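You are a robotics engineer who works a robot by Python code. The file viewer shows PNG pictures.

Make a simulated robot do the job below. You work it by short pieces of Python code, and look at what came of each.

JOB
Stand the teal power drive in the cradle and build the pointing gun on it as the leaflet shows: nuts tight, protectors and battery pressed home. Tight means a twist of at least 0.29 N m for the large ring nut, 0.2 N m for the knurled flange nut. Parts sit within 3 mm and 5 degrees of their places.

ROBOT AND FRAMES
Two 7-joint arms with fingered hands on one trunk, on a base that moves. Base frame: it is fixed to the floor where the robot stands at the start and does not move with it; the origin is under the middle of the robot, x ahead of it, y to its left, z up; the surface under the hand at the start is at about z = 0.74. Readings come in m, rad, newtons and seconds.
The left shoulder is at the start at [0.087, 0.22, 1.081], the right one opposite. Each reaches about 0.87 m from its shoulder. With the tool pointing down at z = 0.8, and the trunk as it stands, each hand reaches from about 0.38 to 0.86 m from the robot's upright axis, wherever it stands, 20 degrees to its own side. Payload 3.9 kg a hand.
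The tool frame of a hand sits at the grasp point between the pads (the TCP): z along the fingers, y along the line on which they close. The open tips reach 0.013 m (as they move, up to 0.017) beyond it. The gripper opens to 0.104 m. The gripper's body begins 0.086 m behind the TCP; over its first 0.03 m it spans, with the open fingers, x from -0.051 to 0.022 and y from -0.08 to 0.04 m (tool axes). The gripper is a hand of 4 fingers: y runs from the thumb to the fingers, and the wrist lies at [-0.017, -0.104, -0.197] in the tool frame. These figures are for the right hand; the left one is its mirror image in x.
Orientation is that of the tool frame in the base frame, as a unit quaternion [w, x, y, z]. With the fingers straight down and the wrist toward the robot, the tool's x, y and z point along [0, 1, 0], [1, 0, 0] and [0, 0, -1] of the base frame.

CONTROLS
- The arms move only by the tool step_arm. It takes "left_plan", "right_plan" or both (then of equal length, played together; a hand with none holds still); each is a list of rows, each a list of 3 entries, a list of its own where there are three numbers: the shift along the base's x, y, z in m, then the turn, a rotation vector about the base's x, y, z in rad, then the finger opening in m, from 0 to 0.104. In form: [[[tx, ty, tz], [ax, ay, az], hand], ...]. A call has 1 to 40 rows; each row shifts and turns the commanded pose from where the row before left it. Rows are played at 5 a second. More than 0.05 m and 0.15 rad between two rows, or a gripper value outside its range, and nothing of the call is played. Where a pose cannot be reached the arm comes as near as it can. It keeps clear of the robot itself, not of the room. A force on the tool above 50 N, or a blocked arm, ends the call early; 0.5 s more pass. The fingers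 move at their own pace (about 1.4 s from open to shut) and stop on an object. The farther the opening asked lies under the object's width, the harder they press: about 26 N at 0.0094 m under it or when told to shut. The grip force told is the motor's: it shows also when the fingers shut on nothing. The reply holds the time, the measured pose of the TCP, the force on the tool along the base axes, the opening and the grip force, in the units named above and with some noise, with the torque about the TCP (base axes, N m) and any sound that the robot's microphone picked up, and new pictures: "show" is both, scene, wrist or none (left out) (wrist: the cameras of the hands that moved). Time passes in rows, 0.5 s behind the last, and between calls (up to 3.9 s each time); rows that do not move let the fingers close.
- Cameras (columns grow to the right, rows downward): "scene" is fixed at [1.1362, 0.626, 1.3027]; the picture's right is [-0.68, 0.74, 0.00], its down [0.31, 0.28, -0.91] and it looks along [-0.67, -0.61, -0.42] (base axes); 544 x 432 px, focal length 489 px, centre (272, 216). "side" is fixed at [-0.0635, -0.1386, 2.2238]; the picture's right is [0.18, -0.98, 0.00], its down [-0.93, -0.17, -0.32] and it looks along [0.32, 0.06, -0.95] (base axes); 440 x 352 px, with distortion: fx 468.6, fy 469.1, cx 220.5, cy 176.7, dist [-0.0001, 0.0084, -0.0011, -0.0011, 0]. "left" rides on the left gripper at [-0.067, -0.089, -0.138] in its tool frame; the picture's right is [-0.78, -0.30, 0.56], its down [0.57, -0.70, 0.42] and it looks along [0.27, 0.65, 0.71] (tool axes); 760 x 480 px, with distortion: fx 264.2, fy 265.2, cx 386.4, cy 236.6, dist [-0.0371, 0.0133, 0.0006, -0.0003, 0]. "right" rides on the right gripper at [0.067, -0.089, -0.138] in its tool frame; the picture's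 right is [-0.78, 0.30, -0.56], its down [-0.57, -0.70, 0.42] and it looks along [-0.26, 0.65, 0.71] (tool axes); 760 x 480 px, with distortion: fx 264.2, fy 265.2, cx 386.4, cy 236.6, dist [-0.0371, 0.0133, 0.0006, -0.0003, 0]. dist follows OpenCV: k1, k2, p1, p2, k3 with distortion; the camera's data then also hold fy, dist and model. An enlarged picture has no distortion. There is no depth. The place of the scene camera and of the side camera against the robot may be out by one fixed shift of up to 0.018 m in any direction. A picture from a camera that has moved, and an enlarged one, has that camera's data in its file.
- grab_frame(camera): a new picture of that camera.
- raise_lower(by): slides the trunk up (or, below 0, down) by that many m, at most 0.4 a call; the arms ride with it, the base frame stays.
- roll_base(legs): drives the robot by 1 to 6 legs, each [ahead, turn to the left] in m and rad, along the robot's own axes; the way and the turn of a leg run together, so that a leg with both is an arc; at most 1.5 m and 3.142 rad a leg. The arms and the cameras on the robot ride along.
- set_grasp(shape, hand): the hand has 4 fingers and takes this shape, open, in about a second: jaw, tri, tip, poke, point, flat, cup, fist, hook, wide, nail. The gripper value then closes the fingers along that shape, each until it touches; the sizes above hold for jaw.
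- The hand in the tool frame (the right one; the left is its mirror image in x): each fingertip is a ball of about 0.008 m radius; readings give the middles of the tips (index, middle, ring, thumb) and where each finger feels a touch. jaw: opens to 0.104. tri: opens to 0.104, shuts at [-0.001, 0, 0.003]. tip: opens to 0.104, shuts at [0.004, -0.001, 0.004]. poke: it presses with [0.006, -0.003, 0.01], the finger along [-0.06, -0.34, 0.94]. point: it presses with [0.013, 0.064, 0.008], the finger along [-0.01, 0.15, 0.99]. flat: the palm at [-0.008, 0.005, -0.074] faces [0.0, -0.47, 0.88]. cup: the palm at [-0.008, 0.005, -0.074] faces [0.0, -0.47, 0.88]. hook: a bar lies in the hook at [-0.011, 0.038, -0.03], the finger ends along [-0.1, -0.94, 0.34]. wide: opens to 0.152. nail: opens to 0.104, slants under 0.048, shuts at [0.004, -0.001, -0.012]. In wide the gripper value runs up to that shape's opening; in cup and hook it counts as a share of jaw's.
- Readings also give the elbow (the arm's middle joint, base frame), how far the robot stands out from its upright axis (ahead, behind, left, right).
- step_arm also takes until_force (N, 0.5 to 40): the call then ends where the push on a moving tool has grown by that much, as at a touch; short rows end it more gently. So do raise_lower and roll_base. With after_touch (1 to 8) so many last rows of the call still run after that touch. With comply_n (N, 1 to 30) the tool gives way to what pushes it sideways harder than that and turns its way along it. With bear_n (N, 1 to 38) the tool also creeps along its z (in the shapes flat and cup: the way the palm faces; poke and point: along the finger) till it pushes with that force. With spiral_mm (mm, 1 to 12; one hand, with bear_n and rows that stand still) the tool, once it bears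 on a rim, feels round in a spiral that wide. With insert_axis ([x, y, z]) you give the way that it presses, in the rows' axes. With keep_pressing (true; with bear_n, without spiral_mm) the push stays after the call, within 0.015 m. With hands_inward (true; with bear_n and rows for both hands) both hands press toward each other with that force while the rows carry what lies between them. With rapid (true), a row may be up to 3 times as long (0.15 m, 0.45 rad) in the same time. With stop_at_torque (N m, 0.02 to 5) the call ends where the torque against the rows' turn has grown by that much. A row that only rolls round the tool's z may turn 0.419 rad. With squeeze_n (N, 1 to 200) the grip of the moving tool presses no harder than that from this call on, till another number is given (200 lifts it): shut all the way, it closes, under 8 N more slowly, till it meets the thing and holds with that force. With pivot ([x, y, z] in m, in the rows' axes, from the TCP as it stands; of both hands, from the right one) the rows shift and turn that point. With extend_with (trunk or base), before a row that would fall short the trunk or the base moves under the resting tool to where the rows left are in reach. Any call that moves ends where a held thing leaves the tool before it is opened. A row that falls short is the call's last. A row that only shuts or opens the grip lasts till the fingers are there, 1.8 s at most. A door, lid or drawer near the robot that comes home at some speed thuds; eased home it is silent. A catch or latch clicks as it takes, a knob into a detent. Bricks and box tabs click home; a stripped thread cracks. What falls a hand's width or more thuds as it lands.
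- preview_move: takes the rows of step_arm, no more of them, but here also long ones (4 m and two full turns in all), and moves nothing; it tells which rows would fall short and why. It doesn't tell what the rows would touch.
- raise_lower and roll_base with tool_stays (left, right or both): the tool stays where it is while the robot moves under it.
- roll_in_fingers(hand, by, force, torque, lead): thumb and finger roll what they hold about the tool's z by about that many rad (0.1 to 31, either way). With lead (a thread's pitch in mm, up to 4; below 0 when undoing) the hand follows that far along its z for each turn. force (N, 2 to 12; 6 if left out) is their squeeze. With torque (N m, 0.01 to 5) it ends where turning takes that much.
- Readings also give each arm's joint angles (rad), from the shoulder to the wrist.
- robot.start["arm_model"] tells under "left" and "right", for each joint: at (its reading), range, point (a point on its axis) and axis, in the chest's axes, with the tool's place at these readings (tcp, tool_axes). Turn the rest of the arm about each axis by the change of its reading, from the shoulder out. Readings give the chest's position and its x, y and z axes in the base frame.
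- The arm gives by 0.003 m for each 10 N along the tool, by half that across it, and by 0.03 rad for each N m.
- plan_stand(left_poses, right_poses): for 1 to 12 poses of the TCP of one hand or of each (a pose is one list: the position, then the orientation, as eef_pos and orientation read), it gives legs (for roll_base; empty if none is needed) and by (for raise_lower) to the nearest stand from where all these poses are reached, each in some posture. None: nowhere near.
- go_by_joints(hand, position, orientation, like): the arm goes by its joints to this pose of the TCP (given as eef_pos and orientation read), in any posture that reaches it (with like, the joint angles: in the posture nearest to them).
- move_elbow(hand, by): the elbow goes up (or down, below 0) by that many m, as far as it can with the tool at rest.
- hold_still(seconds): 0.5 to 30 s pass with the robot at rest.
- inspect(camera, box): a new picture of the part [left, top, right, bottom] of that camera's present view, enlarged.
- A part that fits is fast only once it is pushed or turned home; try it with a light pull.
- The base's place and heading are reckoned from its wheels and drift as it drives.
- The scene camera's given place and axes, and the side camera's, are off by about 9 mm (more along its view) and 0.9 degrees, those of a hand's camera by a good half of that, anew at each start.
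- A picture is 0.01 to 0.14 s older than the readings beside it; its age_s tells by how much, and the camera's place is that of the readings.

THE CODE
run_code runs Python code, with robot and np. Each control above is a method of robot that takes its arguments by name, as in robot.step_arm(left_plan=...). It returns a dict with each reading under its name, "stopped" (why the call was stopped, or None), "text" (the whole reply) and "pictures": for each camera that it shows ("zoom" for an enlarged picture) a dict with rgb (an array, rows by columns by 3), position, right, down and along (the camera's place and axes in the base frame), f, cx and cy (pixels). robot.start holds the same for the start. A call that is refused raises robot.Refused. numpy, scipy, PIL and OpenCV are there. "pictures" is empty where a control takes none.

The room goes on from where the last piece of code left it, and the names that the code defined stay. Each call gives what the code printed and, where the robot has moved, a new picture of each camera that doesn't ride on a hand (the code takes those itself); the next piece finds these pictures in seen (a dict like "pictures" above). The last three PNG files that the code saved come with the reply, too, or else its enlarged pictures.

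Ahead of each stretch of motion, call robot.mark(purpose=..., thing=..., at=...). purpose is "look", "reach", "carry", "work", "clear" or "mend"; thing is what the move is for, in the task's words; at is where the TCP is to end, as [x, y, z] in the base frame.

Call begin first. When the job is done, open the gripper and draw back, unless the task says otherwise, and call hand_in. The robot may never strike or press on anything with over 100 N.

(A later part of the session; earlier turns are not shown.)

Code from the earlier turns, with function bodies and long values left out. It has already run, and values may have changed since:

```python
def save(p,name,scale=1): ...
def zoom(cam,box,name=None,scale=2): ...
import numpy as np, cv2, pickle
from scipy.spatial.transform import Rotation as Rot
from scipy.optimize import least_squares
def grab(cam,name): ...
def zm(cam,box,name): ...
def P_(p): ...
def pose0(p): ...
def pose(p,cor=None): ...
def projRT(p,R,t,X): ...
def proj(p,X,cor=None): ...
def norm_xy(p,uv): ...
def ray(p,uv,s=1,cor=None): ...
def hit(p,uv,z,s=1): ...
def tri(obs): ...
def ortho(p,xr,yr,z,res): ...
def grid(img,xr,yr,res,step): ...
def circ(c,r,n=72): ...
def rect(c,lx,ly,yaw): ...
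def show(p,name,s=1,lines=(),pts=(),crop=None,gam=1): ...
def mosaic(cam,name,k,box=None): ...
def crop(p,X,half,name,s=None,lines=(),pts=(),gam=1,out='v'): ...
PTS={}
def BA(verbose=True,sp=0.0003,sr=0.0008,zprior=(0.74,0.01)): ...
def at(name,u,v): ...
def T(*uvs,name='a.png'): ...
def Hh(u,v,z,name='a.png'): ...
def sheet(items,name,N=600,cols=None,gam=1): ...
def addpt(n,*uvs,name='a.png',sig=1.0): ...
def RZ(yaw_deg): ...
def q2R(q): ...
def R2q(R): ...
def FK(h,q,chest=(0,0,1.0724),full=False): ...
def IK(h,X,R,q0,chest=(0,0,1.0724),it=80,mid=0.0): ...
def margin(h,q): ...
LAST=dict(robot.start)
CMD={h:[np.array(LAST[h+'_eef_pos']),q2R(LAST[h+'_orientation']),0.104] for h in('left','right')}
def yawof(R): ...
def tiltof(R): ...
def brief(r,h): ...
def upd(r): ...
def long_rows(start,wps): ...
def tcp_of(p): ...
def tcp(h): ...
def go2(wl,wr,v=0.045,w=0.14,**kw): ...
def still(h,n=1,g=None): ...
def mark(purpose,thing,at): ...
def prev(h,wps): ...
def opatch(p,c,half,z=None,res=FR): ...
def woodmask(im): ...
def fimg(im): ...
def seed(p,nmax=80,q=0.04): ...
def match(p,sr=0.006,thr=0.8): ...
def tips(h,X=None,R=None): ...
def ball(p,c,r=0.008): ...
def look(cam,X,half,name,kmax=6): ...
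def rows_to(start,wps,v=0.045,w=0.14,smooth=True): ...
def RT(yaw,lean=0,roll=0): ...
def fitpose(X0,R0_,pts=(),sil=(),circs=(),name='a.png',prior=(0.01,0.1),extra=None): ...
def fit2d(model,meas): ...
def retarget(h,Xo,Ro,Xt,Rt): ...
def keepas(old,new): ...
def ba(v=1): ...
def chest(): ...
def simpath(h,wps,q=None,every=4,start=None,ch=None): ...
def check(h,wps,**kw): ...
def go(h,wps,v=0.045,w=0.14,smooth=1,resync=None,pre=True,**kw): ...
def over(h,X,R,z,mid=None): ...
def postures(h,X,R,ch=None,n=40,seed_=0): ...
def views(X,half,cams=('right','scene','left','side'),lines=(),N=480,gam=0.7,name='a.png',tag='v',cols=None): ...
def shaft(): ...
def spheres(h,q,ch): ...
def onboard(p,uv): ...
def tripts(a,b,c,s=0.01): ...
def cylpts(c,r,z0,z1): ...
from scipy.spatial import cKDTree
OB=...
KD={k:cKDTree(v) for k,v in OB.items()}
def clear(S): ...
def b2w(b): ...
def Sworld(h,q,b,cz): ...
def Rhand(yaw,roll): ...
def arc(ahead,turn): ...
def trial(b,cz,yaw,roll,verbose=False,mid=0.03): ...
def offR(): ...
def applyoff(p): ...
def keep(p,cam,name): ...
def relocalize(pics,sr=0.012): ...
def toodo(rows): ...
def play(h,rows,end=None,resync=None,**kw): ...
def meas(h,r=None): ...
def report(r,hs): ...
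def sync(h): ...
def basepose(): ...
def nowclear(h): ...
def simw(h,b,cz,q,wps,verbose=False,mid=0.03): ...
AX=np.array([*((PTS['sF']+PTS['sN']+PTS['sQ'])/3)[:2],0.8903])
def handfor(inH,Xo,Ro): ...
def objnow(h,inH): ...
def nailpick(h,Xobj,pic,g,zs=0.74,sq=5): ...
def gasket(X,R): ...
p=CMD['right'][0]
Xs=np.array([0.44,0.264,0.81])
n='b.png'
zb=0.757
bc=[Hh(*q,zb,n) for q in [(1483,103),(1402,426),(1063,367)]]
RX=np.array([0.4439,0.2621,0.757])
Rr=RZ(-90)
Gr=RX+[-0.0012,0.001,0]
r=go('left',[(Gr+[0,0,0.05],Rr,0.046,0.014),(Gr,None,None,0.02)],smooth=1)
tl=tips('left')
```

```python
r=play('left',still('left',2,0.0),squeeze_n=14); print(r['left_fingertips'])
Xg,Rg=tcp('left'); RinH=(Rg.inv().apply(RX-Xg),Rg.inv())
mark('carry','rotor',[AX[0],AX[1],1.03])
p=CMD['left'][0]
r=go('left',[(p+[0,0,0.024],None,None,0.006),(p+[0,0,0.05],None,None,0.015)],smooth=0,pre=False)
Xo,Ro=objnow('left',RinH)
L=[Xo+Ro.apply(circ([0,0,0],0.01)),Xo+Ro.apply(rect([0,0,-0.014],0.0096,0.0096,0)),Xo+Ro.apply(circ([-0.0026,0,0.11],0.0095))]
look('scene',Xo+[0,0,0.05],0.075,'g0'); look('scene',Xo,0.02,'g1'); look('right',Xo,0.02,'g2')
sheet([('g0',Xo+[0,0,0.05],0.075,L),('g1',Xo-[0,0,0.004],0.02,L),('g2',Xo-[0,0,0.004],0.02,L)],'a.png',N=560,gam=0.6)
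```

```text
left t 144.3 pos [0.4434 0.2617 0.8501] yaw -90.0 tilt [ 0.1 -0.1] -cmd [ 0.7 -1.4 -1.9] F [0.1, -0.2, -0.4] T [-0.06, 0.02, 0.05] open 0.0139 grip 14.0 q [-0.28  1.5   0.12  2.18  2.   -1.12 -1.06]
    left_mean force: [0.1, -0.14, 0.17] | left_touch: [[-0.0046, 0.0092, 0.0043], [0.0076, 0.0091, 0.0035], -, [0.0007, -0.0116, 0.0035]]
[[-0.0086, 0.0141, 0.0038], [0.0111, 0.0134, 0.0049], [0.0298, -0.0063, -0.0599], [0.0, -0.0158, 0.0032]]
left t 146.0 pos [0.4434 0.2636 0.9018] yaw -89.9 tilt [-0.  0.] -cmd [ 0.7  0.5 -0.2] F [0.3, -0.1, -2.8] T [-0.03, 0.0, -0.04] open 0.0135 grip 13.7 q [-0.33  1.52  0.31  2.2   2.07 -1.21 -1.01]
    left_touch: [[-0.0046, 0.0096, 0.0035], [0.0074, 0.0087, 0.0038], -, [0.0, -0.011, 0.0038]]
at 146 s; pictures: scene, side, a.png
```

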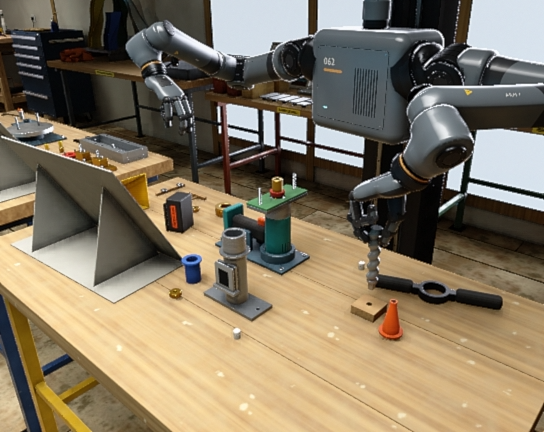

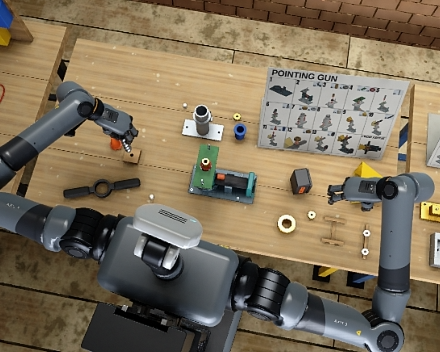

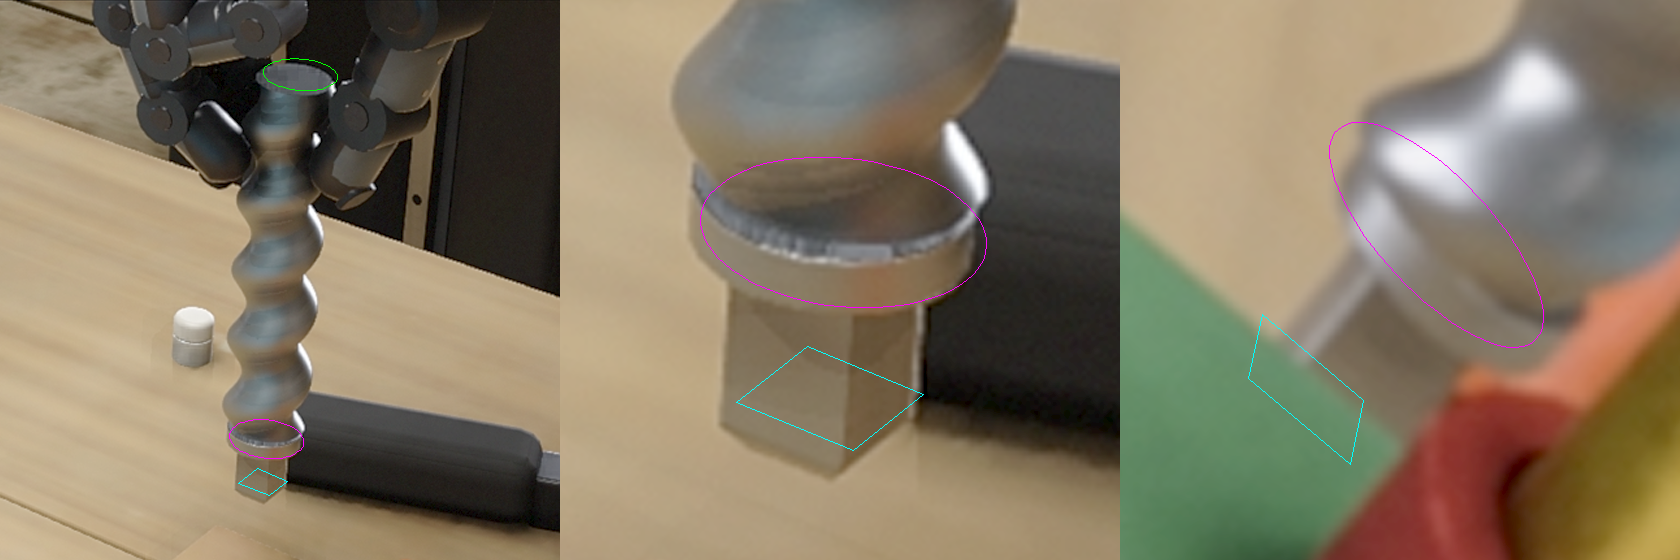

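```python
ph,Rh=handfor(RinH,[AX[0],AX[1],0.9345+0.016+0.007],Rot.from_euler('z',0.4,degrees=True)); print(ph)
wps=[([0.46,0.24,1.0],None,None),([0.45,0.11,1.08],None,None),(ph+[0.003,0.005,0.025],Rh,None),(ph,None,None,0.015)]
b,cz=basepose(); print(simw('left',b,cz,LAST['left_joint angles'],wps))
assert check('left',wps+[(ph-[0,0,0.025],None,None)])
r=go('left',wps,smooth=2,pre=False)
Xo,Ro=objnow('left',RinH); CT=AX+[0,0,0.0445]
L=[Xo+Ro.apply(circ([0,0,0],0.01)),Xo+Ro.apply(rect([0,0,-0.016],0.0098,0.0098,0)),Xo+Ro.apply(circ([-0.0026,0,0.11],0.0095)),rect(CT,0.0106,0.0106,0.007)]
it=[]
for c,X,hh in [('scene',CT+[0,0,0.01],0.022),('right',CT+[0,0,0.01],0.022),('left',CT+[0,0,0.01],0.022),('scene',Xo+[0,0,0.05],0.07),('right',Xo+[0,0,0.05],0.07),('side',CT+[0,0,0.01],0.022)]:
    nm='g%d'%len(it); look(c,X,hh,nm); it.append((nm,X,hh,L))
sheet(it,'a.png',N=540,cols=3,gam=0.6)
```

```text
[ 0.4025 -0.0031  1.0502]
(0.0, array([ 1.  ,  1.22, -0.54,  2.43,  1.82, -1.24,  0.  ]), {'board': 0.275, 'housing': 0.177, 'stator': 0.303, 'drive': 0.124, 'rotor': 0.084, 'table': 0.205})
left t 149.1 pos [ 0.403  -0.0026  1.0508] yaw -89.6 tilt [0.2 0. ] -cmd [0.4 0.4 0.6] F [-0.2, -1.1, -2.6] T [0.01, 0.0, -0.02] open 0.0135 grip 13.7 q [ 1.04  1.24 -0.56  2.42  1.85 -1.23  0.  ]
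    left_touch: [[-0.0044, 0.0102, 0.0039], [0.0078, 0.0085, 0.004], -, [0.0008, -0.0111, 0.0034]]
at 149 s; pictures: scene, side, a.png
```

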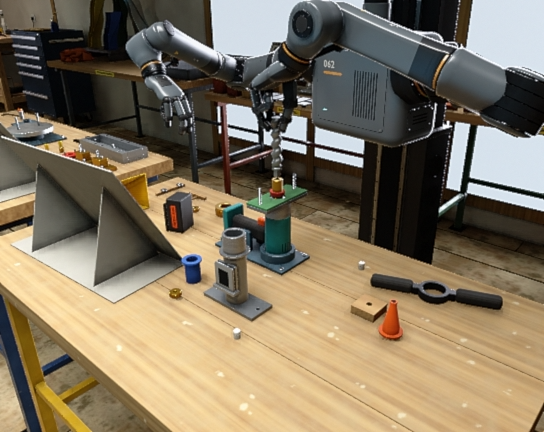

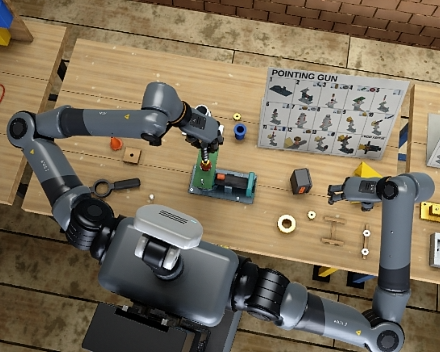

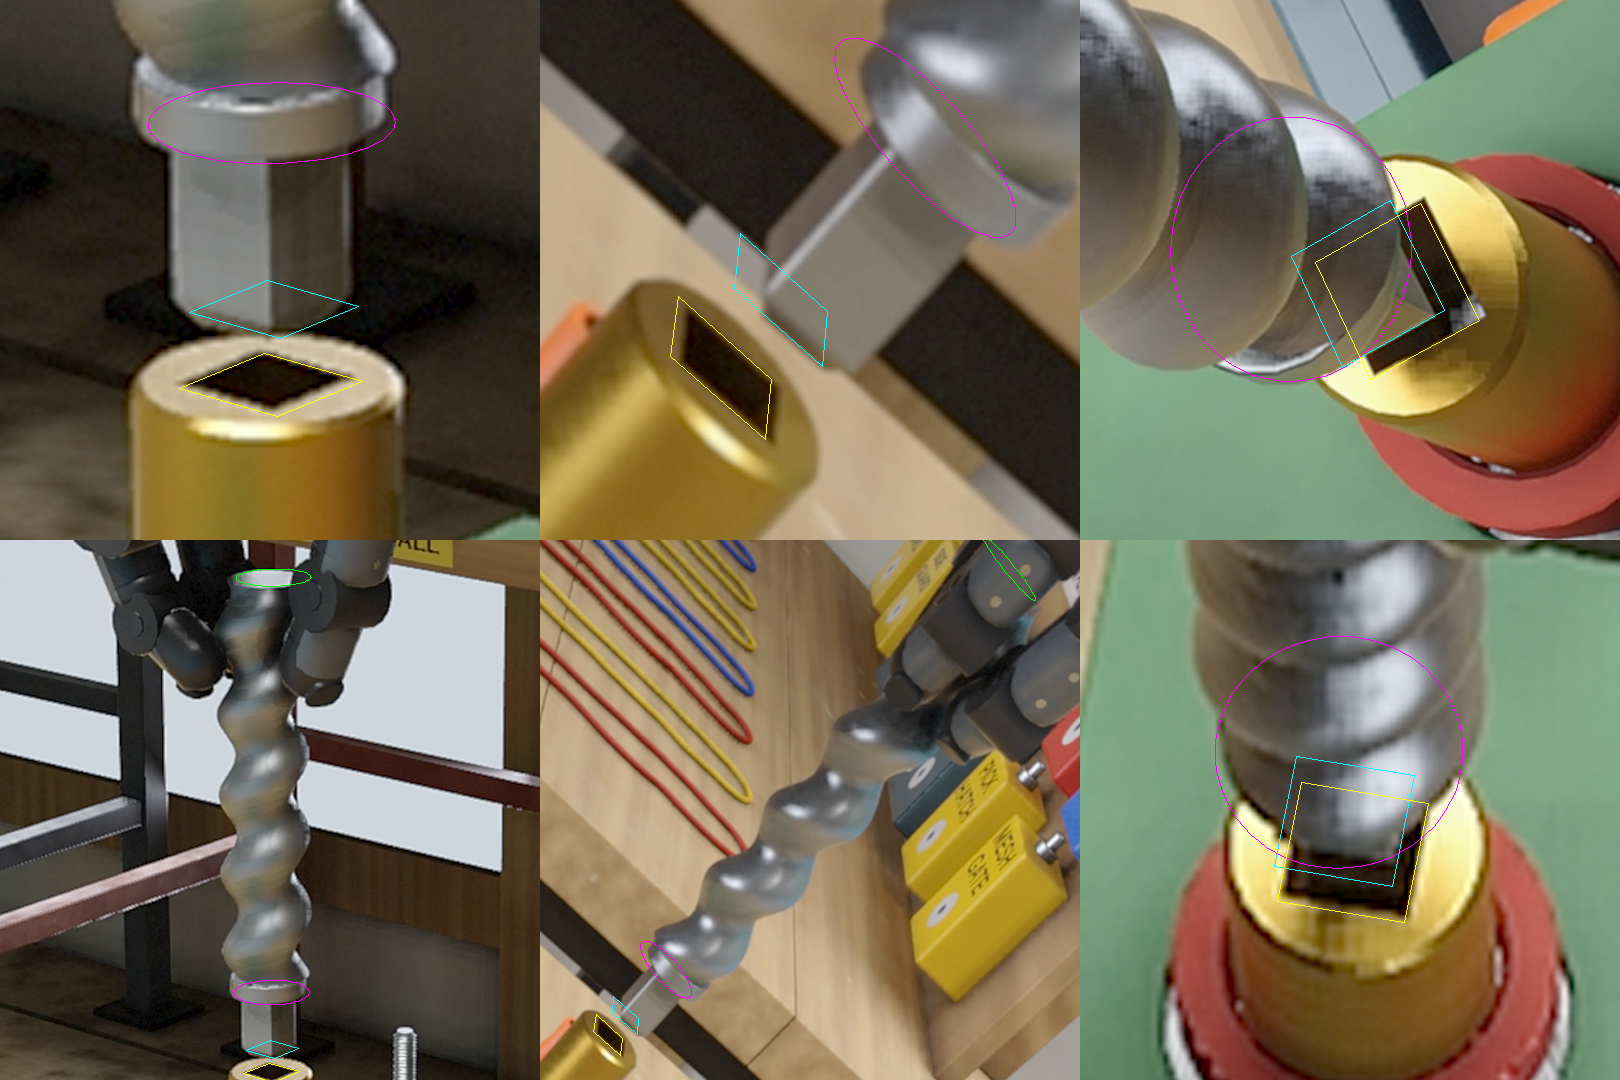

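```python
src12='''
def fitpose(X0,R0_,pts=(),sil=(),circs=(),edges=(),name='a.png',prior=(0.01,0.1)):
    """edges: (model point, model direction,(u,v))"""
    def ry(uv):
        P,q=at(name,*uv); t,d=ray(P,q); return t,d[0]
    A=[(np.array(m,float),)+ry(uv) for m,uv in pts]; B=[(r,)+ry(uv) for r,uv in sil]; C=[(z,r)+ry(uv) for z,r,uv in circs]; E=[(np.array(m,float),np.array(a,float))+ry(uv) for m,a,uv in edges]
    def res(x):
        R=Rot.from_rotvec(x[3:])*R0_; X=np.array(X0)+x[:3]; a=R.apply([0,0,1]); out=[]
        for m,t,d in A: w=X+R.apply(m)-t; out+=list(w-d*(w@d))
        for r,t,d in B: n=np.cross(a,d); out.append(abs((X-t)@n)/np.linalg.norm(n)-r)
        for z,r,t,d in C:
            th=np.linspace(0,2*np.pi,2880); Q=X+R.apply(np.stack([r*np.cos(th),r*np.sin(th),z+0*th],1))-t; out.append(np.linalg.norm(np.cross(Q,d),axis=1).min())
        for m,aa,t,d in E: n=np.cross(R.apply(aa),d); out.append((X+R.apply(m)-t)@n/np.linalg.norm(n))
        return np.array(out)
    s=least_squares(lambda x:np.concatenate([res(x)/0.0003,x[:3]/prior[0],x[3:]/prior[1]]),np.zeros(6),loss='soft_l1',f_scale=2,x_scale=[1e-3]*3+[1e-2]*3)
    R=Rot.from_rotvec(s.x[3:])*R0_; X=np.array(X0)+s.x[:3]; e=res(s.x)*1e3; n=3*len(A)
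    print('fit',X,'tilt xy deg',np.degrees(R.apply([0,0,1])[:2]).round(2),'yaw %.2f'%np.degrees(np.arctan2(*R.apply([1,0,0])[[1,0]])),'err',np.linalg.norm(e[:n].reshape(-1,3),axis=1).round(1),e[n:].round(1))
    return X,R
def anchor(name,uv,X):
    """turn the sheet's picture a little so that the known point X falls on uv"""
    P,q=at(name,*uv); R,t=pose(P); d=ray(P,q)[1][0]; w=np.array(X)-t; sh=w-d*(w@d)
    P['position']=np.array(P['position'])+sh; return (sh*1e3).round(1)
'''
open('geo.py','a').write(src12); exec(src12)
print(anchor('a.png',(269,383),CT),anchor('a.png',(728,372),CT),anchor('a.png',(1424,199),CT+[-0.0053,-0.0053,0]))
a=0.0051; Z=(0,0,1)
ed=[((a,-a,0),Z,(169,180)),((a,-a,0),Z,(171,280)),((a,a,0),Z,(267,180)),((a,a,0),Z,(270,300)),((-a,a,0),Z,(353,180)),((-a,a,0),Z,(353,270)),
    ((-a,-a,0),Z,(780,278)),((-a,-a,0),Z,(880,165)),((-a,a,0),Z,(790,207)),((-a,a,0),Z,(850,140)),((a,-a,0),Z,(880,343)),((a,-a,0),Z,(960,252)),((-a,a,0),Z,(1425,318))]
Xf,Rf=fitpose(Xo,Ro,pts=[((-0.0026,0,0.11),(264,577))],edges=ed,circs=[(0,0.01,(262,160))],sil=[(0.0122,(1192,640)),(0.0122,(1490,630))],prior=(0.005,0.05))
Bf=Xf+Rf.apply([0,0,-0.016]); print((Bf-CT)*1e3)
```

```text
[-0.1  0.2 -0.2] [-0.5  0.1 -0.1] [ 0.4  0.3 -0. ]
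fit [ 0.4044 -0.002   0.9578] tilt xy deg [-0.43 -1.51] yaw 0.95 err [0.1] [-0.4 -0.3  0.1 -0.2 -0.3  0.  -0.   0.3  0.1  0.2  0.2 -0.2 -0.1 -0.1 -0.3 -0.2]
[1.6838 1.0796 6.9618]
at 149 s; pictures: none, as the robot has not moved
```

```python
p1,R1=retarget('left',Bf,Rf,CT+[0,0,0.003],Rot.from_euler('z',0.6,degrees=True))
r=go('left',[(p1,R1,None,0.002),(p1-[0,0,0.007],None,None,0.002),(p1-[0,0,0.023],None,None,0.003)],smooth=0,until_force=6,pre=False)
print('went',(p1[2]-CMD['left'][0][2])*1e3-3)
views(CT+[0,0,0.005],0.022,cams=('scene','right','left'),N=440,gam=0.6)
```

```text
left t 152.5 pos [ 0.4022 -0.0012  1.0273] yaw -89.9 tilt [-0.3 -1.5] -cmd [0.5 0.1 4.1] F [-0.7, 0.8, -1.3] T [0.04, -0.04, 0.02] open 0.0132 grip 14.2 q [ 0.96  1.26 -0.57  2.45  1.82 -1.17 -0.04]
    left_touch: [[-0.005, 0.0098, 0.0041], [0.0081, 0.0081, 0.0032], -, [0.0004, -0.0108, 0.0025]] | stopped in row 13 (left hand): the force on the tool changed by as much as was asked
went 15.892957630012532
at 152 s; pictures: scene, side, a.png
```

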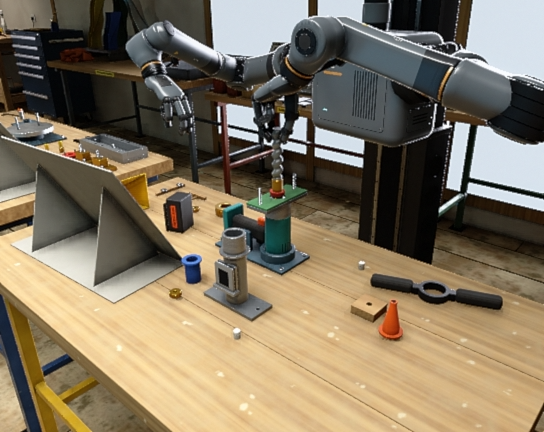

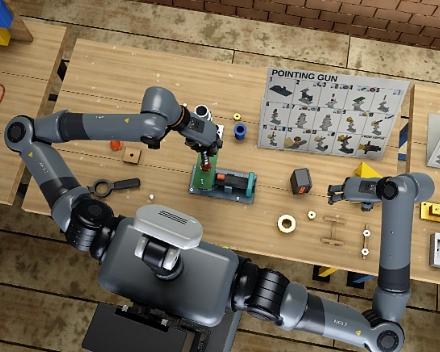

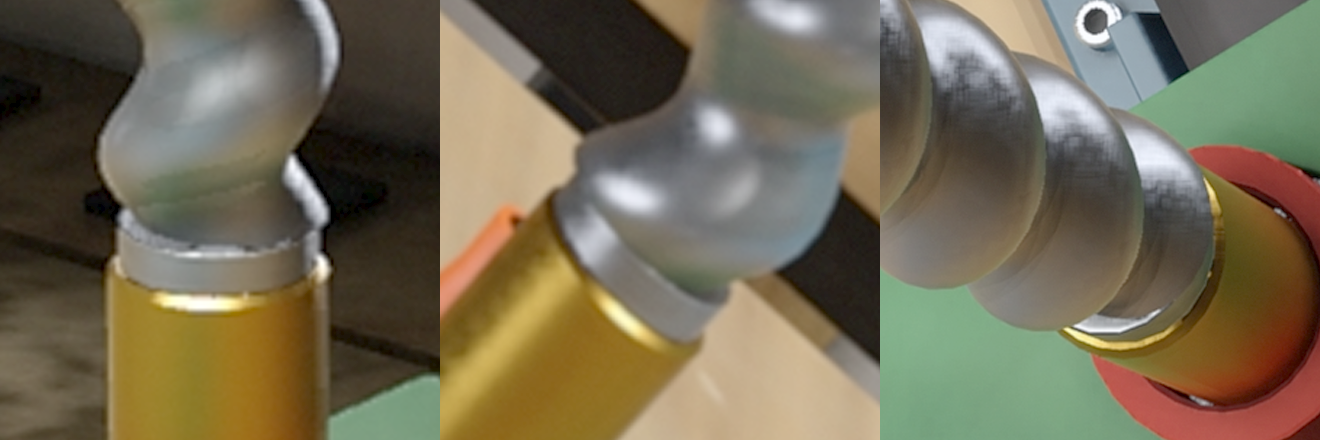

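```python
mark('clear','rotor',[0.46,0.27,1.0])
r=play('left',still('left',1,0.046))
p=CMD['left'][0]
r=go('left',[(p+[0,0,0.055],None,None,0.025),([0.44,0.13,1.085],RZ(-90),None),([0.46,0.27,1.0],RZ(-90),None)],smooth=2)
Xs=np.array([0.583,0.046,0.82])
sheet([('sceneM',Xs,0.1),('sideM3',Xs,0.1),('L8',Xs,0.1)],'a.png',N=640,gam=0.7)
views(AX+[0,0,0.10],0.075,cams=('scene','right','left','side'),N=480,name='b.png',lines=[circ(AX+[-0.0026,0,0.1545],0.0095),np.array([AX,AX+[0,0,0.16]])])
```

```text
left t 154.0 pos [ 0.4014 -0.0005  1.0274] yaw -90.0 tilt [-0.4 -1.6] -cmd [-0.7  0.7  0.1] F [-0.2, 0.1, -0.1] T [0.0, 0.01, 0.02] open 0.0454 grip 0.1 q [ 0.96  1.26 -0.56  2.46  1.82 -1.17 -0.04]
    left_mean force: [-0.12, 0.06, -0.08]
left t 157.1 pos [0.4597 0.2696 1.0006] yaw -90.1 tilt [-0.1 -0.2] -cmd [-0.3 -0.4  0.6] F [0.0, 0.3, 0.2] T [0.0, -0.01, 0.01] open 0.045 grip 0.1 q [-0.13  1.5   0.44  2.11  2.18 -1.46 -0.88]
at 157 s; pictures: scene, side, a.png, b.png
```

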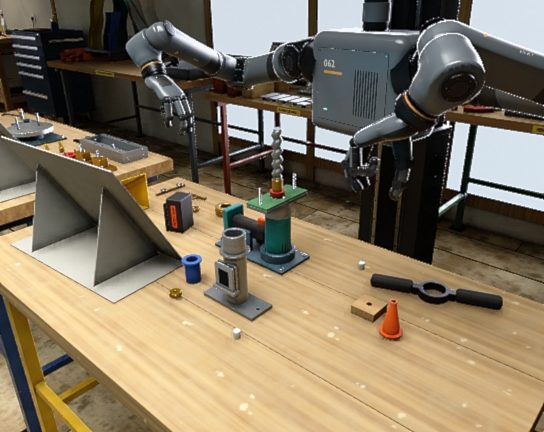

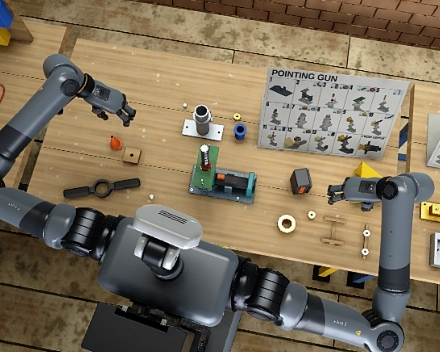

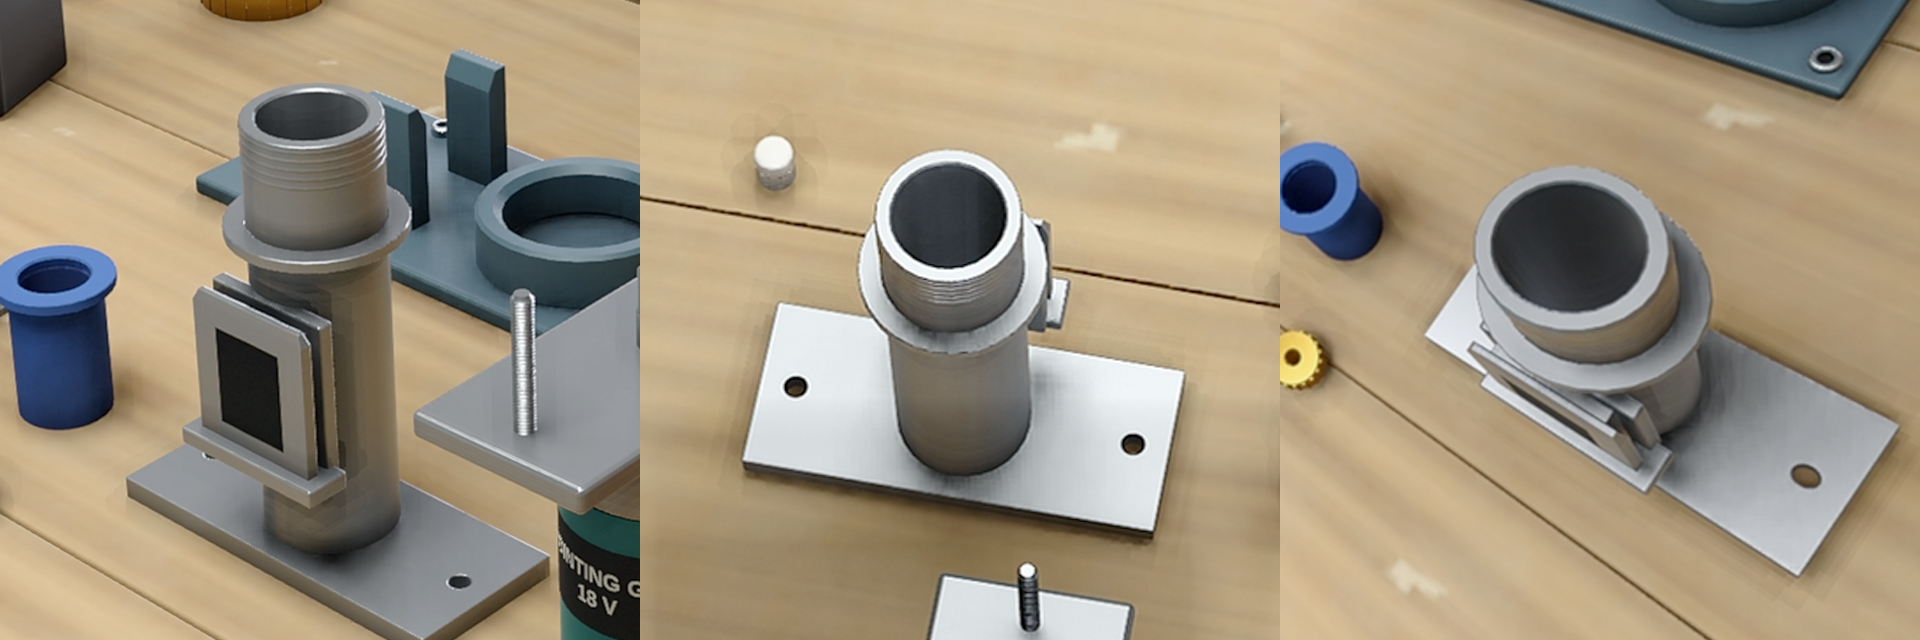

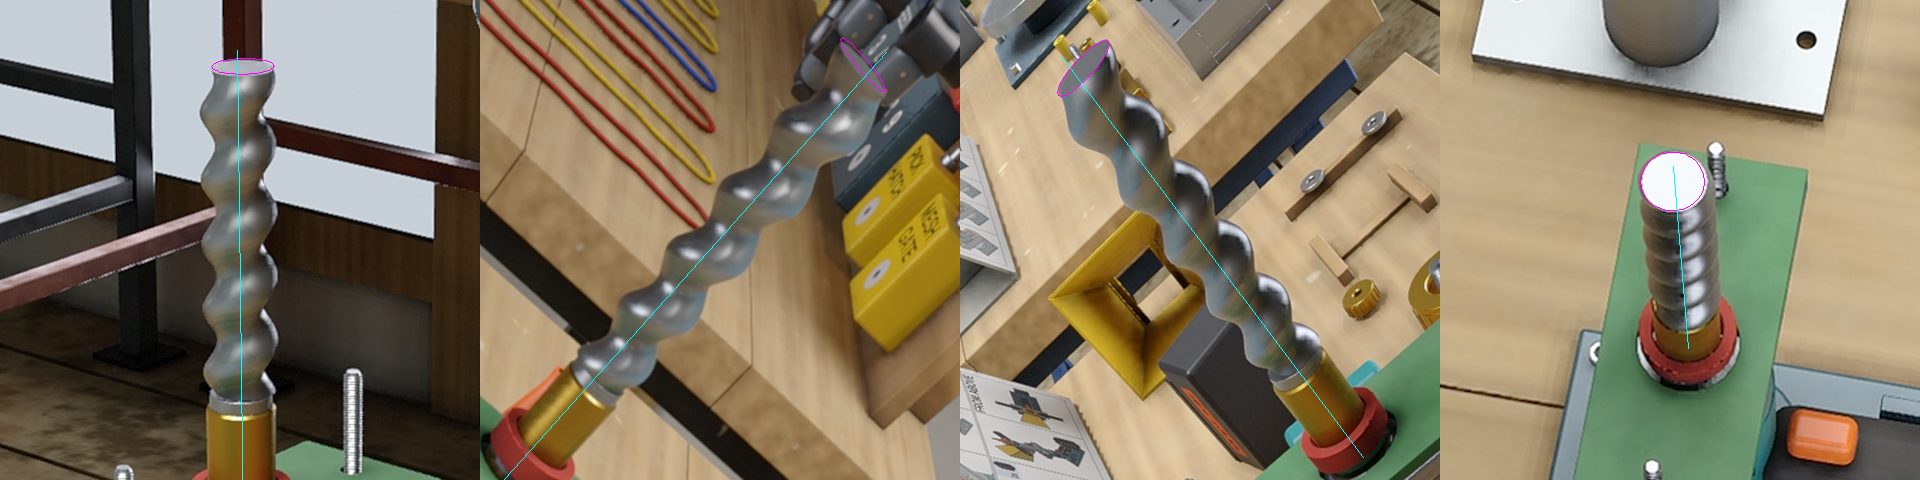

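```python
Ht=T((312,114),(948,214),(1570,246)); print('top',Ht)
h1=T((459,581),(795,386),(1805,476)); h2=Hh(1133,444,h1[0][2]); print(h1,h2)
print('corners',T((548,559),(779,303),(1898,427)) ,T((128,480),(1184,373)),T((548,559),(743,461),(1898,427)),T((128,480),(1184,373),(1426,333)))
print('bore',np.linalg.norm(Hh(890,214,Ht[0][2])-Hh(1006,214,Ht[0][2]))/2,'outer',np.linalg.norm(Hh(874,214,Ht[0][2])-Hh(1022,214,Ht[0][2]))/2)
HC=(h1[0]+h2)/2; HY=np.degrees(np.arctan2(*(h2-h1[0])[[1,0]])); print(HC,HY)
def onplane(q,n,X,name='a.png'):
    P,uv=at(name,*q); t,d=ray(P,uv); d=d[0]; return t+d*((np.array(X)-t)@n)/(d@n)
nv=np.array([0.67,0.61,0])/np.hypot(0.67,0.61)
print('collar',onplane((223,225),nv,HC)-HC,onplane((411,212),nv,HC)-HC)
print('port T top',T((301,322),(1617,430))[0]-HC,T((201,287),(1476,343))[0]-HC,'ledge',T((310,492),(1647,487))[0]-HC,T((184,428),(1482,380))[0]-HC,'back plate',T((326,320),(1640,403))[0]-HC)
OB['rotor']=cylpts(AX,0.013,0.93,1.046); KD['rotor']=cKDTree(OB['rotor'])
b,cz=basepose()
for yaw in (30,45):
    G=np.array([HC[0],HC[1],0.876])
    w1=[([0.50,-0.25,1.03],RZ(70),None),([0.57,-0.02,0.99],RZ(yaw),None),(G+[0,0,0.06],None,None),(G,None,None)]
    a=simw('right',b,cz,LAST['right_joint angles'],w1); print(yaw,a)
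    print(simw('right',b,cz,a[1],[(G+[0,0,0.15],None,None),([0.54,0.03,1.19],RZ(yaw+45),None),([AX[0],AX[1],1.2],RZ(yaw+90),None),([AX[0],AX[1],1.03],None,None)]))
```

```text
top (array([0.5829, 0.0475, 0.8924]), array([0.1, 0.4, 0.5]))
(array([0.583 , 0.1032, 0.7481]), array([0.2, 0.3, 0.1])) [ 0.5829 -0.009   0.7481]
corners (array([0.577 , 0.119 , 0.7754]), array([17.3, 22.1, 16.6])) (array([ 0.6115, -0.0205,  0.7465]), array([0.1, 0.1])) (array([0.5543, 0.1147, 0.7465]), array([0.2, 0.1, 0.1])) (array([ 0.6111, -0.0209,  0.7466]), array([0.4, 0.4, 0.6]))
bore 0.017319706455456507 outer 0.022097556530036064
[0.5829 0.0471 0.7481] -90.04954615373747
collar [ 0.0195 -0.0215  0.1066] [-0.0195  0.0214  0.11  ]
port T top [0.0287 0.0222 0.0929] [ 0.0287 -0.0223  0.0883] ledge [0.034  0.0279 0.0379] [ 0.0341 -0.0294  0.037 ] back plate [0.0186 0.0224 0.0891]
30 (0.0, array([ 1.18,  0.52, -1.24,  1.74,  0.79, -1.1 ,  0.87]), {'board': 0.103, 'housing': -0.005, 'stator': 0.132, 'drive': 0.046, 'rotor': -0.029, 'table': 0.146})
(0.0, array([ 1.28,  0.77, -0.8 ,  2.01,  2.06, -1.47, -0.71]), {'board': 0.158, 'housing': 0.032, 'stator': 0.164, 'drive': 0.055, 'rotor': -0.013, 'table': 0.185})
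45 (0.0, array([ 1.15,  0.53, -1.18,  1.71,  0.97, -1.02,  0.5 ]), {'board': 0.105, 'housing': -0.006, 'stator': 0.128, 'drive': 0.05, 'rotor': -0.01, 'table': 0.146})
(0.0, array([ 1.35,  0.71, -0.85,  1.9 ,  2.17, -1.58, -0.96]), {'board': 0.155, 'housing': 0.027, 'stator': 0.158, 'drive': 0.056, 'rotor': 0.004, 'table': 0.18})
at 157 s; pictures: none, as the robot has not moved
```

```python
G=np.array([HC[0],HC[1],0.876]); KD0=dict(KD); KD['housing']=cKDTree(np.array([[9,9,9.]]))
def liftq(h,cz1):
    return np.array(LAST[h+'_joint angles'])
for cz1 in (1.22,1.30):
  for yaw in (45,60):
    w1=[([0.50,-0.25,1.08],RZ(70),None),([0.59,-0.02,1.0],RZ(yaw),None),(G+[0,0,0.06],None,None),(G,None,None)]
    a=simw('right',b,cz1,LAST['right_joint angles'],w1); print('R',cz1,yaw,a)
    print('     ',simw('right',b,cz1,a[1],[(G+[0.01,0,0.15],None,None),([0.55,0.03,1.19],RZ(yaw+45),None),([AX[0],AX[1],1.2],RZ(yaw+90),None),([AX[0],AX[1],1.03],None,None)]))
  for yaw in (-135,-155):
    w1=[([0.57,0.12,1.0],RZ(yaw),None),(G+[0,0,0.06],None,None),(G,None,None)]
    a=simw('left',b,cz1,LAST['left_joint angles'],w1); print('L',cz1,yaw,a)
    print('     ',simw('left',b,cz1,a[1],[(G+[0.01,0,0.15],None,None),([0.55,0.03,1.19],RZ(yaw+45),None),([AX[0],AX[1],1.2],RZ(yaw+90),None),([AX[0],AX[1],1.03],None,None)]))
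```

```text
R 1.22 45 (0.0, array([ 0.98,  0.43, -1.2 ,  1.58,  0.8 , -0.93,  0.43]), {'board': 0.104, 'housing': 9.0, 'stator': 0.128, 'drive': 0.05, 'rotor': -0.01, 'table': 0.146})
      (0.0, array([ 1.22,  0.7 , -0.97,  1.94,  2.02, -1.48, -1.05]), {'board': 0.154, 'housing': 9.0, 'stator': 0.159, 'drive': 0.06, 'rotor': 0.004, 'table': 0.182})
R 1.22 60 (0.0, array([ 1.  ,  0.42, -1.15,  1.52,  1.07, -0.91,  0.02]), {'board': 0.107, 'housing': 9.0, 'stator': 0.123, 'drive': 0.058, 'rotor': 0.02, 'table': 0.146})
      (0.0, array([ 1.32,  0.65, -1.05,  1.84,  2.12, -1.58, -1.29]), {'board': 0.142, 'housing': 9.0, 'stator': 0.155, 'drive': 0.065, 'rotor': 0.004, 'table': 0.181})
L 1.22 -135 (0.0, array([ 1.02,  0.71, -0.97,  1.28,  1.86, -1.52, -1.56]), {'board': 0.138, 'housing': 9.0, 'stator': 0.113, 'drive': 0.054, 'rotor': 0.117, 'table': 0.146})
      (0.0215, array([ 0.18,  0.01, -0.58,  2.51,  0.1 , -1.99,  0.09]), {'board': 0.143, 'housing': 9.0, 'stator': 0.15, 'drive': 0.059, 'rotor': 0.004, 'table': 0.137})
L 1.22 -155 (0.0, array([ 1.17,  0.62, -1.15,  1.11,  1.94, -1.66, -1.89]), {'board': 0.144, 'housing': 9.0, 'stator': 0.114, 'drive': 0.054, 'rotor': 0.116, 'table': 0.146})
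      (0.0066, array([ 0.25,  0.14, -0.44,  2.51,  0.54, -1.97, -0.05]), {'board': 0.151, 'housing': 9.0, 'stator': 0.149, 'drive': 0.058, 'rotor': 0.004, 'table': 0.145})
R 1.3 45 (0.0, array([ 0.83,  0.31, -1.17,  1.39,  0.69, -0.83,  0.32]), {'board': 0.104, 'housing': 9.0, 'stator': 0.128, 'drive': 0.05, 'rotor': -0.007, 'table': 0.146})
      (0.0, array([ 1.11,  0.66, -1.08,  1.91,  1.88, -1.41, -1.13]), {'board': 0.152, 'housing': 9.0, 'stator': 0.159, 'drive': 0.061, 'rotor': 0.004, 'table': 0.184})
R 1.3 60 (0.0, array([ 0.88,  0.3 , -1.14,  1.33,  0.99, -0.82, -0.11]), {'board': 0.107, 'housing': 9.0, 'stator': 0.123, 'drive': 0.058, 'rotor': 0.024, 'table': 0.146})
      (0.0, array([ 1.21,  0.61, -1.15,  1.81,  1.98, -1.51, -1.37]), {'board': 0.142, 'housing': 9.0, 'stator': 0.157, 'drive': 0.068, 'rotor': 0.004, 'table': 0.184})
L 1.3 -135 (0.0, array([ 0.95,  0.56, -0.98,  1.07,  1.76, -1.47, -1.7 ]), {'board': 0.138, 'housing': 9.0, 'stator': 0.113, 'drive': 0.054, 'rotor': 0.117, 'table': 0.146})
      (0.0212, array([-0.03,  0.17, -0.65,  2.46,  0.09, -1.68,  0.09]), {'board': 0.141, 'housing': 9.0, 'stator': 0.148, 'drive': 0.057, 'rotor': 0.004, 'table': 0.186})
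L 1.3 -155 (0.0, array([ 1.09,  0.44, -1.14,  0.84,  1.82, -1.61, -2.04]), {'board': 0.144, 'housing': 9.0, 'stator': 0.114, 'drive': 0.054, 'rotor': 0.116, 'table': 0.146})
      (0.007, array([ 0.07,  0.33, -0.54,  2.46,  0.51, -1.66, -0.1 ]), {'board': 0.149, 'housing': 9.0, 'stator': 0.147, 'drive': 0.057, 'rotor': 0.004, 'table': 0.183})
at 157 s; pictures: none, as the robot has not moved
```

```python
SN=np.array([PTS['sN'][0],PTS['sN'][1],0.9]); SF=np.array([PTS['sF'][0],PTS['sF'][1],0.9])
OB['rotor']=np.vstack([cylpts(AX,0.022,0.9,1.047),circ(AX+[0,0,0.118],0.029,24)]); KD['rotor']=cKDTree(OB['rotor'])
qr=LAST['right_joint angles']
for cz1 in (1.25,1.33):
    a=simw('right',b,cz1,qr,[([0.325,-0.532,0.85],RZ(60),None),([0.325,-0.532,0.745],None,None)]); print(cz1,'washer',a)
    for via in ([([0.40,-0.45,0.9],RZ(40),None),([0.50,-0.25,0.97],RZ(0),None),([0.45,-0.1,1.10],RZ(-40),None),([0.33,-0.02,1.08],RZ(-70),None)],
                [([0.36,-0.45,0.9],RZ(40),None),([0.33,-0.2,0.96],RZ(-10),None),([0.30,-0.06,0.96],RZ(-70),None)]):
        print('   R near',simw('right',b,cz1,a[1],via+[(over('right',SN,RZ(-70),0.95),None,None),(over('right',SN,RZ(-70),0.90),None,None)]))
    a=simw('left',b,cz1,LAST['left_joint angles'],[([0.60,0.05,0.95],RZ(-20),None),([0.652,-0.058,0.85],None,None),([0.652,-0.058,0.738],None,None)]); print(cz1,'nut1',a)
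    print('   L near',simw('left',b,cz1,a[1],[([0.62,0.0,0.9],None,None),([0.5,0.15,0.98],RZ(20),None),([0.33,0.10,0.98],RZ(60),None),([0.31,0.02,0.96],RZ(75),None),(over('left',SN,RZ(75),0.95),None,None),(over('left',SN,RZ(75),0.90),None,None)]))
    Rb_,tb=b2w(b)
    for h,yw in (('right',-65),('right',-95),('left',65),('left',100)):
        S=postures(h,Rb_.inv().apply(over(h,SN,RZ(yw),0.90)-tb),Rb_.inv()*RZ(yw),np.array([0,0,cz1]),n=10)
        print('   ',h,yw,[(q.round(2).tolist(),round(margin(h,q),2)) for q in sorted(S,key=lambda q:-margin(h,q))[:1]])
```

```text
1.25 washer (0.0, array([-0.1 ,  0.96, -0.05,  1.33,  1.67, -1.26, -1.59]), {'board': 0.205, 'housing': 9.0, 'stator': 0.445, 'drive': 0.377, 'rotor': 0.361, 'table': 0.015})
   R near (0.0, array([ 2.69, -0.28, -2.06,  2.03,  2.32, -0.76,  3.  ]), {'board': 0.132, 'housing': 9.0, 'stator': 0.231, 'drive': -0.007, 'rotor': 0.007, 'table': 0.043})
   R near (0.2264, array([-1.15,  2.57,  0.97,  2.51,  1.21, -1.09,  3.  ]), {'board': 0.207, 'housing': 9.0, 'stator': 0.239, 'drive': 0.122, 'rotor': 0.085, 'table': 0.043})
1.25 nut1 (0.0, array([ 0.74,  0.31, -1.17,  1.04,  0.29, -0.73,  1.02]), {'board': 0.052, 'housing': 9.0, 'stator': 0.007, 'drive': -0.039, 'rotor': 0.002, 'table': 0.008})
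   L near (0.111, array([ 0.95,  0.64, -1.45,  2.16,  0.99, -2.01,  3.  ]), {'board': 0.074, 'housing': 9.0, 'stator': 0.024, 'drive': -0.036, 'rotor': -0.038, 'table': 0.05})
    right -65 [([-0.38, -0.39, -1.03, 1.73, -1.19, -1.86, 1.55], np.float64(0.01))]
    right -95 [([1.36, 0.26, -1.61, 1.96, 1.49, -1.95, -2.74], np.float64(0.06))]
    left 65 [([-0.34, -0.32, -0.92, 1.84, -1.13, -2.0, 1.67], np.float64(0.01))]
    left 100 [([1.23, 0.49, -1.52, 2.08, 1.56, -1.96, -2.49], np.float64(0.05))]
1.33 washer (0.0, array([ 0.09,  0.82, -0.15,  0.96,  1.63, -1.22, -1.81]), {'board': 0.205, 'housing': 9.0, 'stator': 0.446, 'drive': 0.398, 'rotor': 0.373, 'table': 0.015})
   R near (0.0274, array([-0.32, -0.32, -0.97,  1.55, -1.05, -1.81,  1.8 ]), {'board': 0.132, 'housing': 9.0, 'stator': 0.231, 'drive': -0.007, 'rotor': 0.007, 'table': 0.046})
   R near (0.0, array([-0.32, -0.33, -0.96,  1.55, -1.06, -1.8 ,  1.8 ]), {'board': 0.204, 'housing': 9.0, 'stator': 0.231, 'drive': -0.007, 'rotor': 0.007, 'table': 0.054})
1.33 nut1 (0.0, array([ 0.77, -0.01, -1.19,  0.4 ,  0.27, -0.39,  0.99]), {'board': 0.052, 'housing': 9.0, 'stator': 0.007, 'drive': -0.033, 'rotor': -0.023, 'table': 0.008})
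   L near (0.0, array([-0.36, -0.35, -0.81,  1.63, -1.06, -1.9 ,  1.96]), {'board': 0.072, 'housing': 9.0, 'stator': 0.021, 'drive': -0.038, 'rotor': -0.007, 'table': 0.048})
    right -65 [([-0.14, -0.16, -1.07, 1.62, -0.82, -1.92, 1.84], np.float64(0.09))]
    right -95 [([1.24, 0.18, -1.75, 1.79, 1.32, -1.85, -2.8], np.float64(0.16))]
    left 65 [([-0.25, -0.16, -0.92, 1.72, -0.89, -1.95, 1.91], np.float64(0.05))]
    left 100 [([1.11, 0.41, -1.65, 1.91, 1.37, -1.87, -2.57], np.float64(0.14))]
at 157 s; pictures: none, as the robot has not moved
```

```python
def best(h,X,R,b,cz,q0s,it=40):
    Rb_,tb=b2w(b); out=None
    for q0 in q0s:
        q,e=IK(h,Rb_.inv().apply(np.array(X)-tb),Rb_.inv()*R,q0,np.array([0,0,cz]),it=it,mid=0.15)
        if e<1e-3 and q[5]<0 and q[4]>0 and (out is None or margin(h,q)>margin(h,out)): out=q
    return out
Q0=[[1.5,0.6,-1.5,1.8,1.4,-1.5,2.3],[0.8,0.8,-0.8,1.3,1.3,-1,0.3]]
for b1 in [(-0.13,0.03,-0.14),(-0.18,0.035,-0.14),(-0.16,0.055,-0.4),(-0.2,0.06,-0.3)]:
  for cz1 in (1.15,1.25):
    s=''
    for yw in (-60,-75,-90):
        q=best('right',over('right',SN,RZ(yw),0.91),RZ(yw),b1,cz1,Q0[:1]); s+=' %d:%s'%(yw,'-' if q is None else (q[[3,5,6]].round(2).tolist()))
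    s2=''
    for nm,h,X,yw in [('w','right',[0.325,-0.532,0.745],0),('hop','right',[0.467,-0.53,0.82],0),('stat','right',[0.589,-0.079,0.79],25),('p1','left',[0.66,0.126,0.74],-15),('noz','left',[0.48,0.326,0.79],0)]:
        q=best(h,X,RZ(yw),b1,cz1,Q0[1:]); s2+=' %s:%s'%(nm,'-' if q is None else round(q[3],2))
    print(b1,cz1,s,'|',s2)
```

```text
(-0.13, 0.03, -0.14) 1.15  -60:[1.98, -1.65, 2.74] -75:[1.86, -1.63, 2.9] -90:- |  w:1.67 hop:1.27 stat:1.03 p1:0.82 noz:1.91
(-0.13, 0.03, -0.14) 1.25  -60:[1.86, -1.7, 2.76] -75:[1.75, -1.7, 2.94] -90:- |  w:1.4 hop:1.01 stat:0.53 p1:- noz:1.66
(-0.18, 0.035, -0.14) 1.15  -60:[1.81, -1.64, 2.6] -75:[1.68, -1.66, 2.76] -90:[1.53, -1.67, 2.9] |  w:1.49 hop:0.92 stat:- p1:- noz:1.73
(-0.18, 0.035, -0.14) 1.25  -60:[1.69, -1.66, 2.61] -75:[1.56, -1.69, 2.79] -90:[1.41, -1.7, 2.95] |  w:1.19 hop:- stat:- p1:- noz:1.48
(-0.16, 0.055, -0.4) 1.15  -60:[1.68, -1.61, 2.49] -75:[1.53, -1.65, 2.65] -90:[1.37, -1.69, 2.78] |  w:1.27 hop:- stat:- p1:1.01 noz:1.95
(-0.16, 0.055, -0.4) 1.25  -60:[1.54, -1.62, 2.49] -75:[1.4, -1.67, 2.66] -90:[1.23, -1.71, 2.81] |  w:0.89 hop:- stat:- p1:- noz:1.7
(-0.2, 0.06, -0.3) 1.15  -60:[1.62, -1.61, 2.43] -75:[1.47, -1.66, 2.59] -90:[1.29, -1.71, 2.73] |  w:1.17 hop:- stat:- p1:- noz:1.78
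(-0.2, 0.06, -0.3) 1.25  -60:[1.48, -1.6, 2.44] -75:[1.33, -1.66, 2.61] -90:[1.14, -1.71, 2.74] |  w:0.71 hop:- stat:- p1:- noz:1.52
at 157 s; pictures: none, as the robot has not moved
```

```python
OB['rotor']=cylpts(AX,0.013,0.93,1.046); KD['rotor']=cKDTree(OB['rotor'])
b,cz=basepose(); yaw=68
G=np.array([HC[0],HC[1],0.874])
w1=[([0.48,-0.27,1.02],RZ(78),None),([0.585,-0.06,0.98],RZ(yaw),None),(G+[0,0,0.055],None,None),(G,None,None)]
w2=[(G+[0.0,0,0.15],None,None),([0.55,0.03,1.185],RZ(yaw+45),None),([AX[0],AX[1],1.195],RZ(yaw+90),None),([AX[0],AX[1],1.028],None,None)]
for cz1 in (cz,1.2):
    a=simw('right',b,cz1,LAST['right_joint angles'],w1); print(a)
    a2=simw('right',b,cz1,a[1],w2[:3]); print(a2); print(simw('right',b,cz1,a2[1],w2[3:]))
print(check('right',w1+w2))
```

```text
(0.0, array([ 1.15,  0.49, -1.08,  1.58,  1.31, -1.03, -0.12]), {'board': 0.089, 'housing': 9.0, 'stator': 0.119, 'drive': 0.057, 'rotor': 0.035, 'table': 0.144})
(0.0, array([ 1.74,  0.57, -0.75,  1.46,  2.5 , -1.99, -1.17]), {'board': 0.134, 'housing': 9.0, 'stator': 0.15, 'drive': 0.07, 'rotor': 0.052, 'table': 0.179})
(0.0, array([ 1.49,  0.64, -0.98,  1.75,  2.31, -1.73, -1.34]), {'board': 0.257, 'housing': 9.0, 'stator': 0.286, 'drive': 0.102, 'rotor': 0.003, 'table': 0.298})
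(0.0, array([ 1.03,  0.41, -1.09,  1.49,  1.21, -0.97, -0.2 ]), {'board': 0.089, 'housing': 9.0, 'stator': 0.119, 'drive': 0.057, 'rotor': 0.036, 'table': 0.144})
(0.0, array([ 1.6 ,  0.59, -0.81,  1.62,  2.41, -1.9 , -1.22]), {'board': 0.135, 'housing': 9.0, 'stator': 0.152, 'drive': 0.07, 'rotor': 0.052, 'table': 0.181})
(0.0, array([ 1.41,  0.62, -1.08,  1.78,  2.2 , -1.66, -1.41]), {'board': 0.257, 'housing': 9.0, 'stator': 0.286, 'drive': 0.102, 'rotor': 0.003, 'table': 0.298})
True
at 157 s; pictures: scene, side
```

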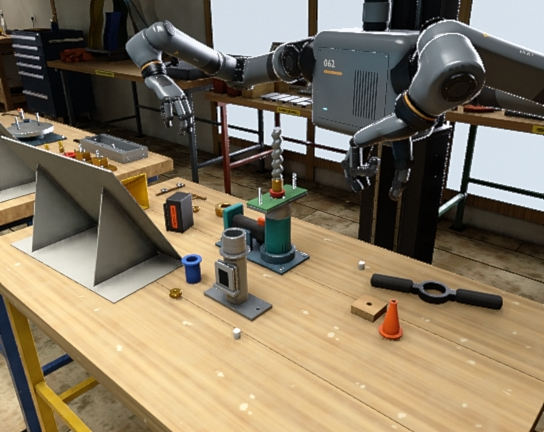

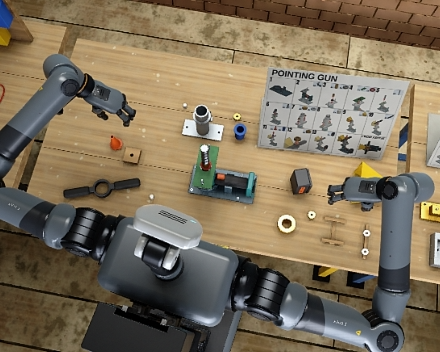

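```python
yaw=65; Rh0=RZ(yaw); G=np.array([HC[0],HC[1],0.876])-Rh0.apply([-0.0005,0.0005,0])
mark('reach','housing',G); sync('right')
r=go('right',[([0.48,-0.27,1.02],RZ(78),0.068),([0.585,-0.06,0.98],Rh0,None),(G+[0,0,0.045],None,None)],smooth=2)
print(nowclear('right')); b,cz=basepose(); a=simw('right',b,cz,LAST['right_joint angles'],[(G,None,None)]); print(a)
def housing(X,R): # origin: underside, x along the flange, port toward +y
    return [X+R.apply(rect([0,0,0.007],0.135,0.057,0)),X+R.apply(circ([0,0,0.1524],0.022)),X+R.apply(circ([0.056,0,0.007],0.0037)),X+R.apply(circ([-0.056,0,0.007],0.0037))]
H0=np.array([HC[0],HC[1],0.74]); RH0=Rot.from_euler('z',-90.05,degrees=True)
views(H0+[0,0,0.1],0.085,cams=('right','scene'),lines=housing(H0,RH0),N=600)
```

```text
right t 160.6 pos [0.5819 0.0481 0.9203] yaw 65.2 tilt [ 0.1 -0.1] -cmd [-0.3  1.2 -0.7] F [0.2, 0.4, 0.5] T [0.0, 0.02, 0.04] open 0.0702 grip 0.1 q [ 1.12  0.45 -0.92  1.63  1.23 -1.19 -0.05]
{'board': 0.141, 'housing': 14.61, 'stator': 0.161, 'drive': 0.07, 'rotor': 0.049, 'table': 0.19}
(0.0, array([ 1.07,  0.44, -0.97,  1.61,  1.18, -1.12, -0.07]), {'board': 0.126, 'housing': 9.0, 'stator': 0.121, 'drive': 0.058, 'rotor': 0.029, 'table': 0.146})
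at 161 s; pictures: scene, side, a.png
```

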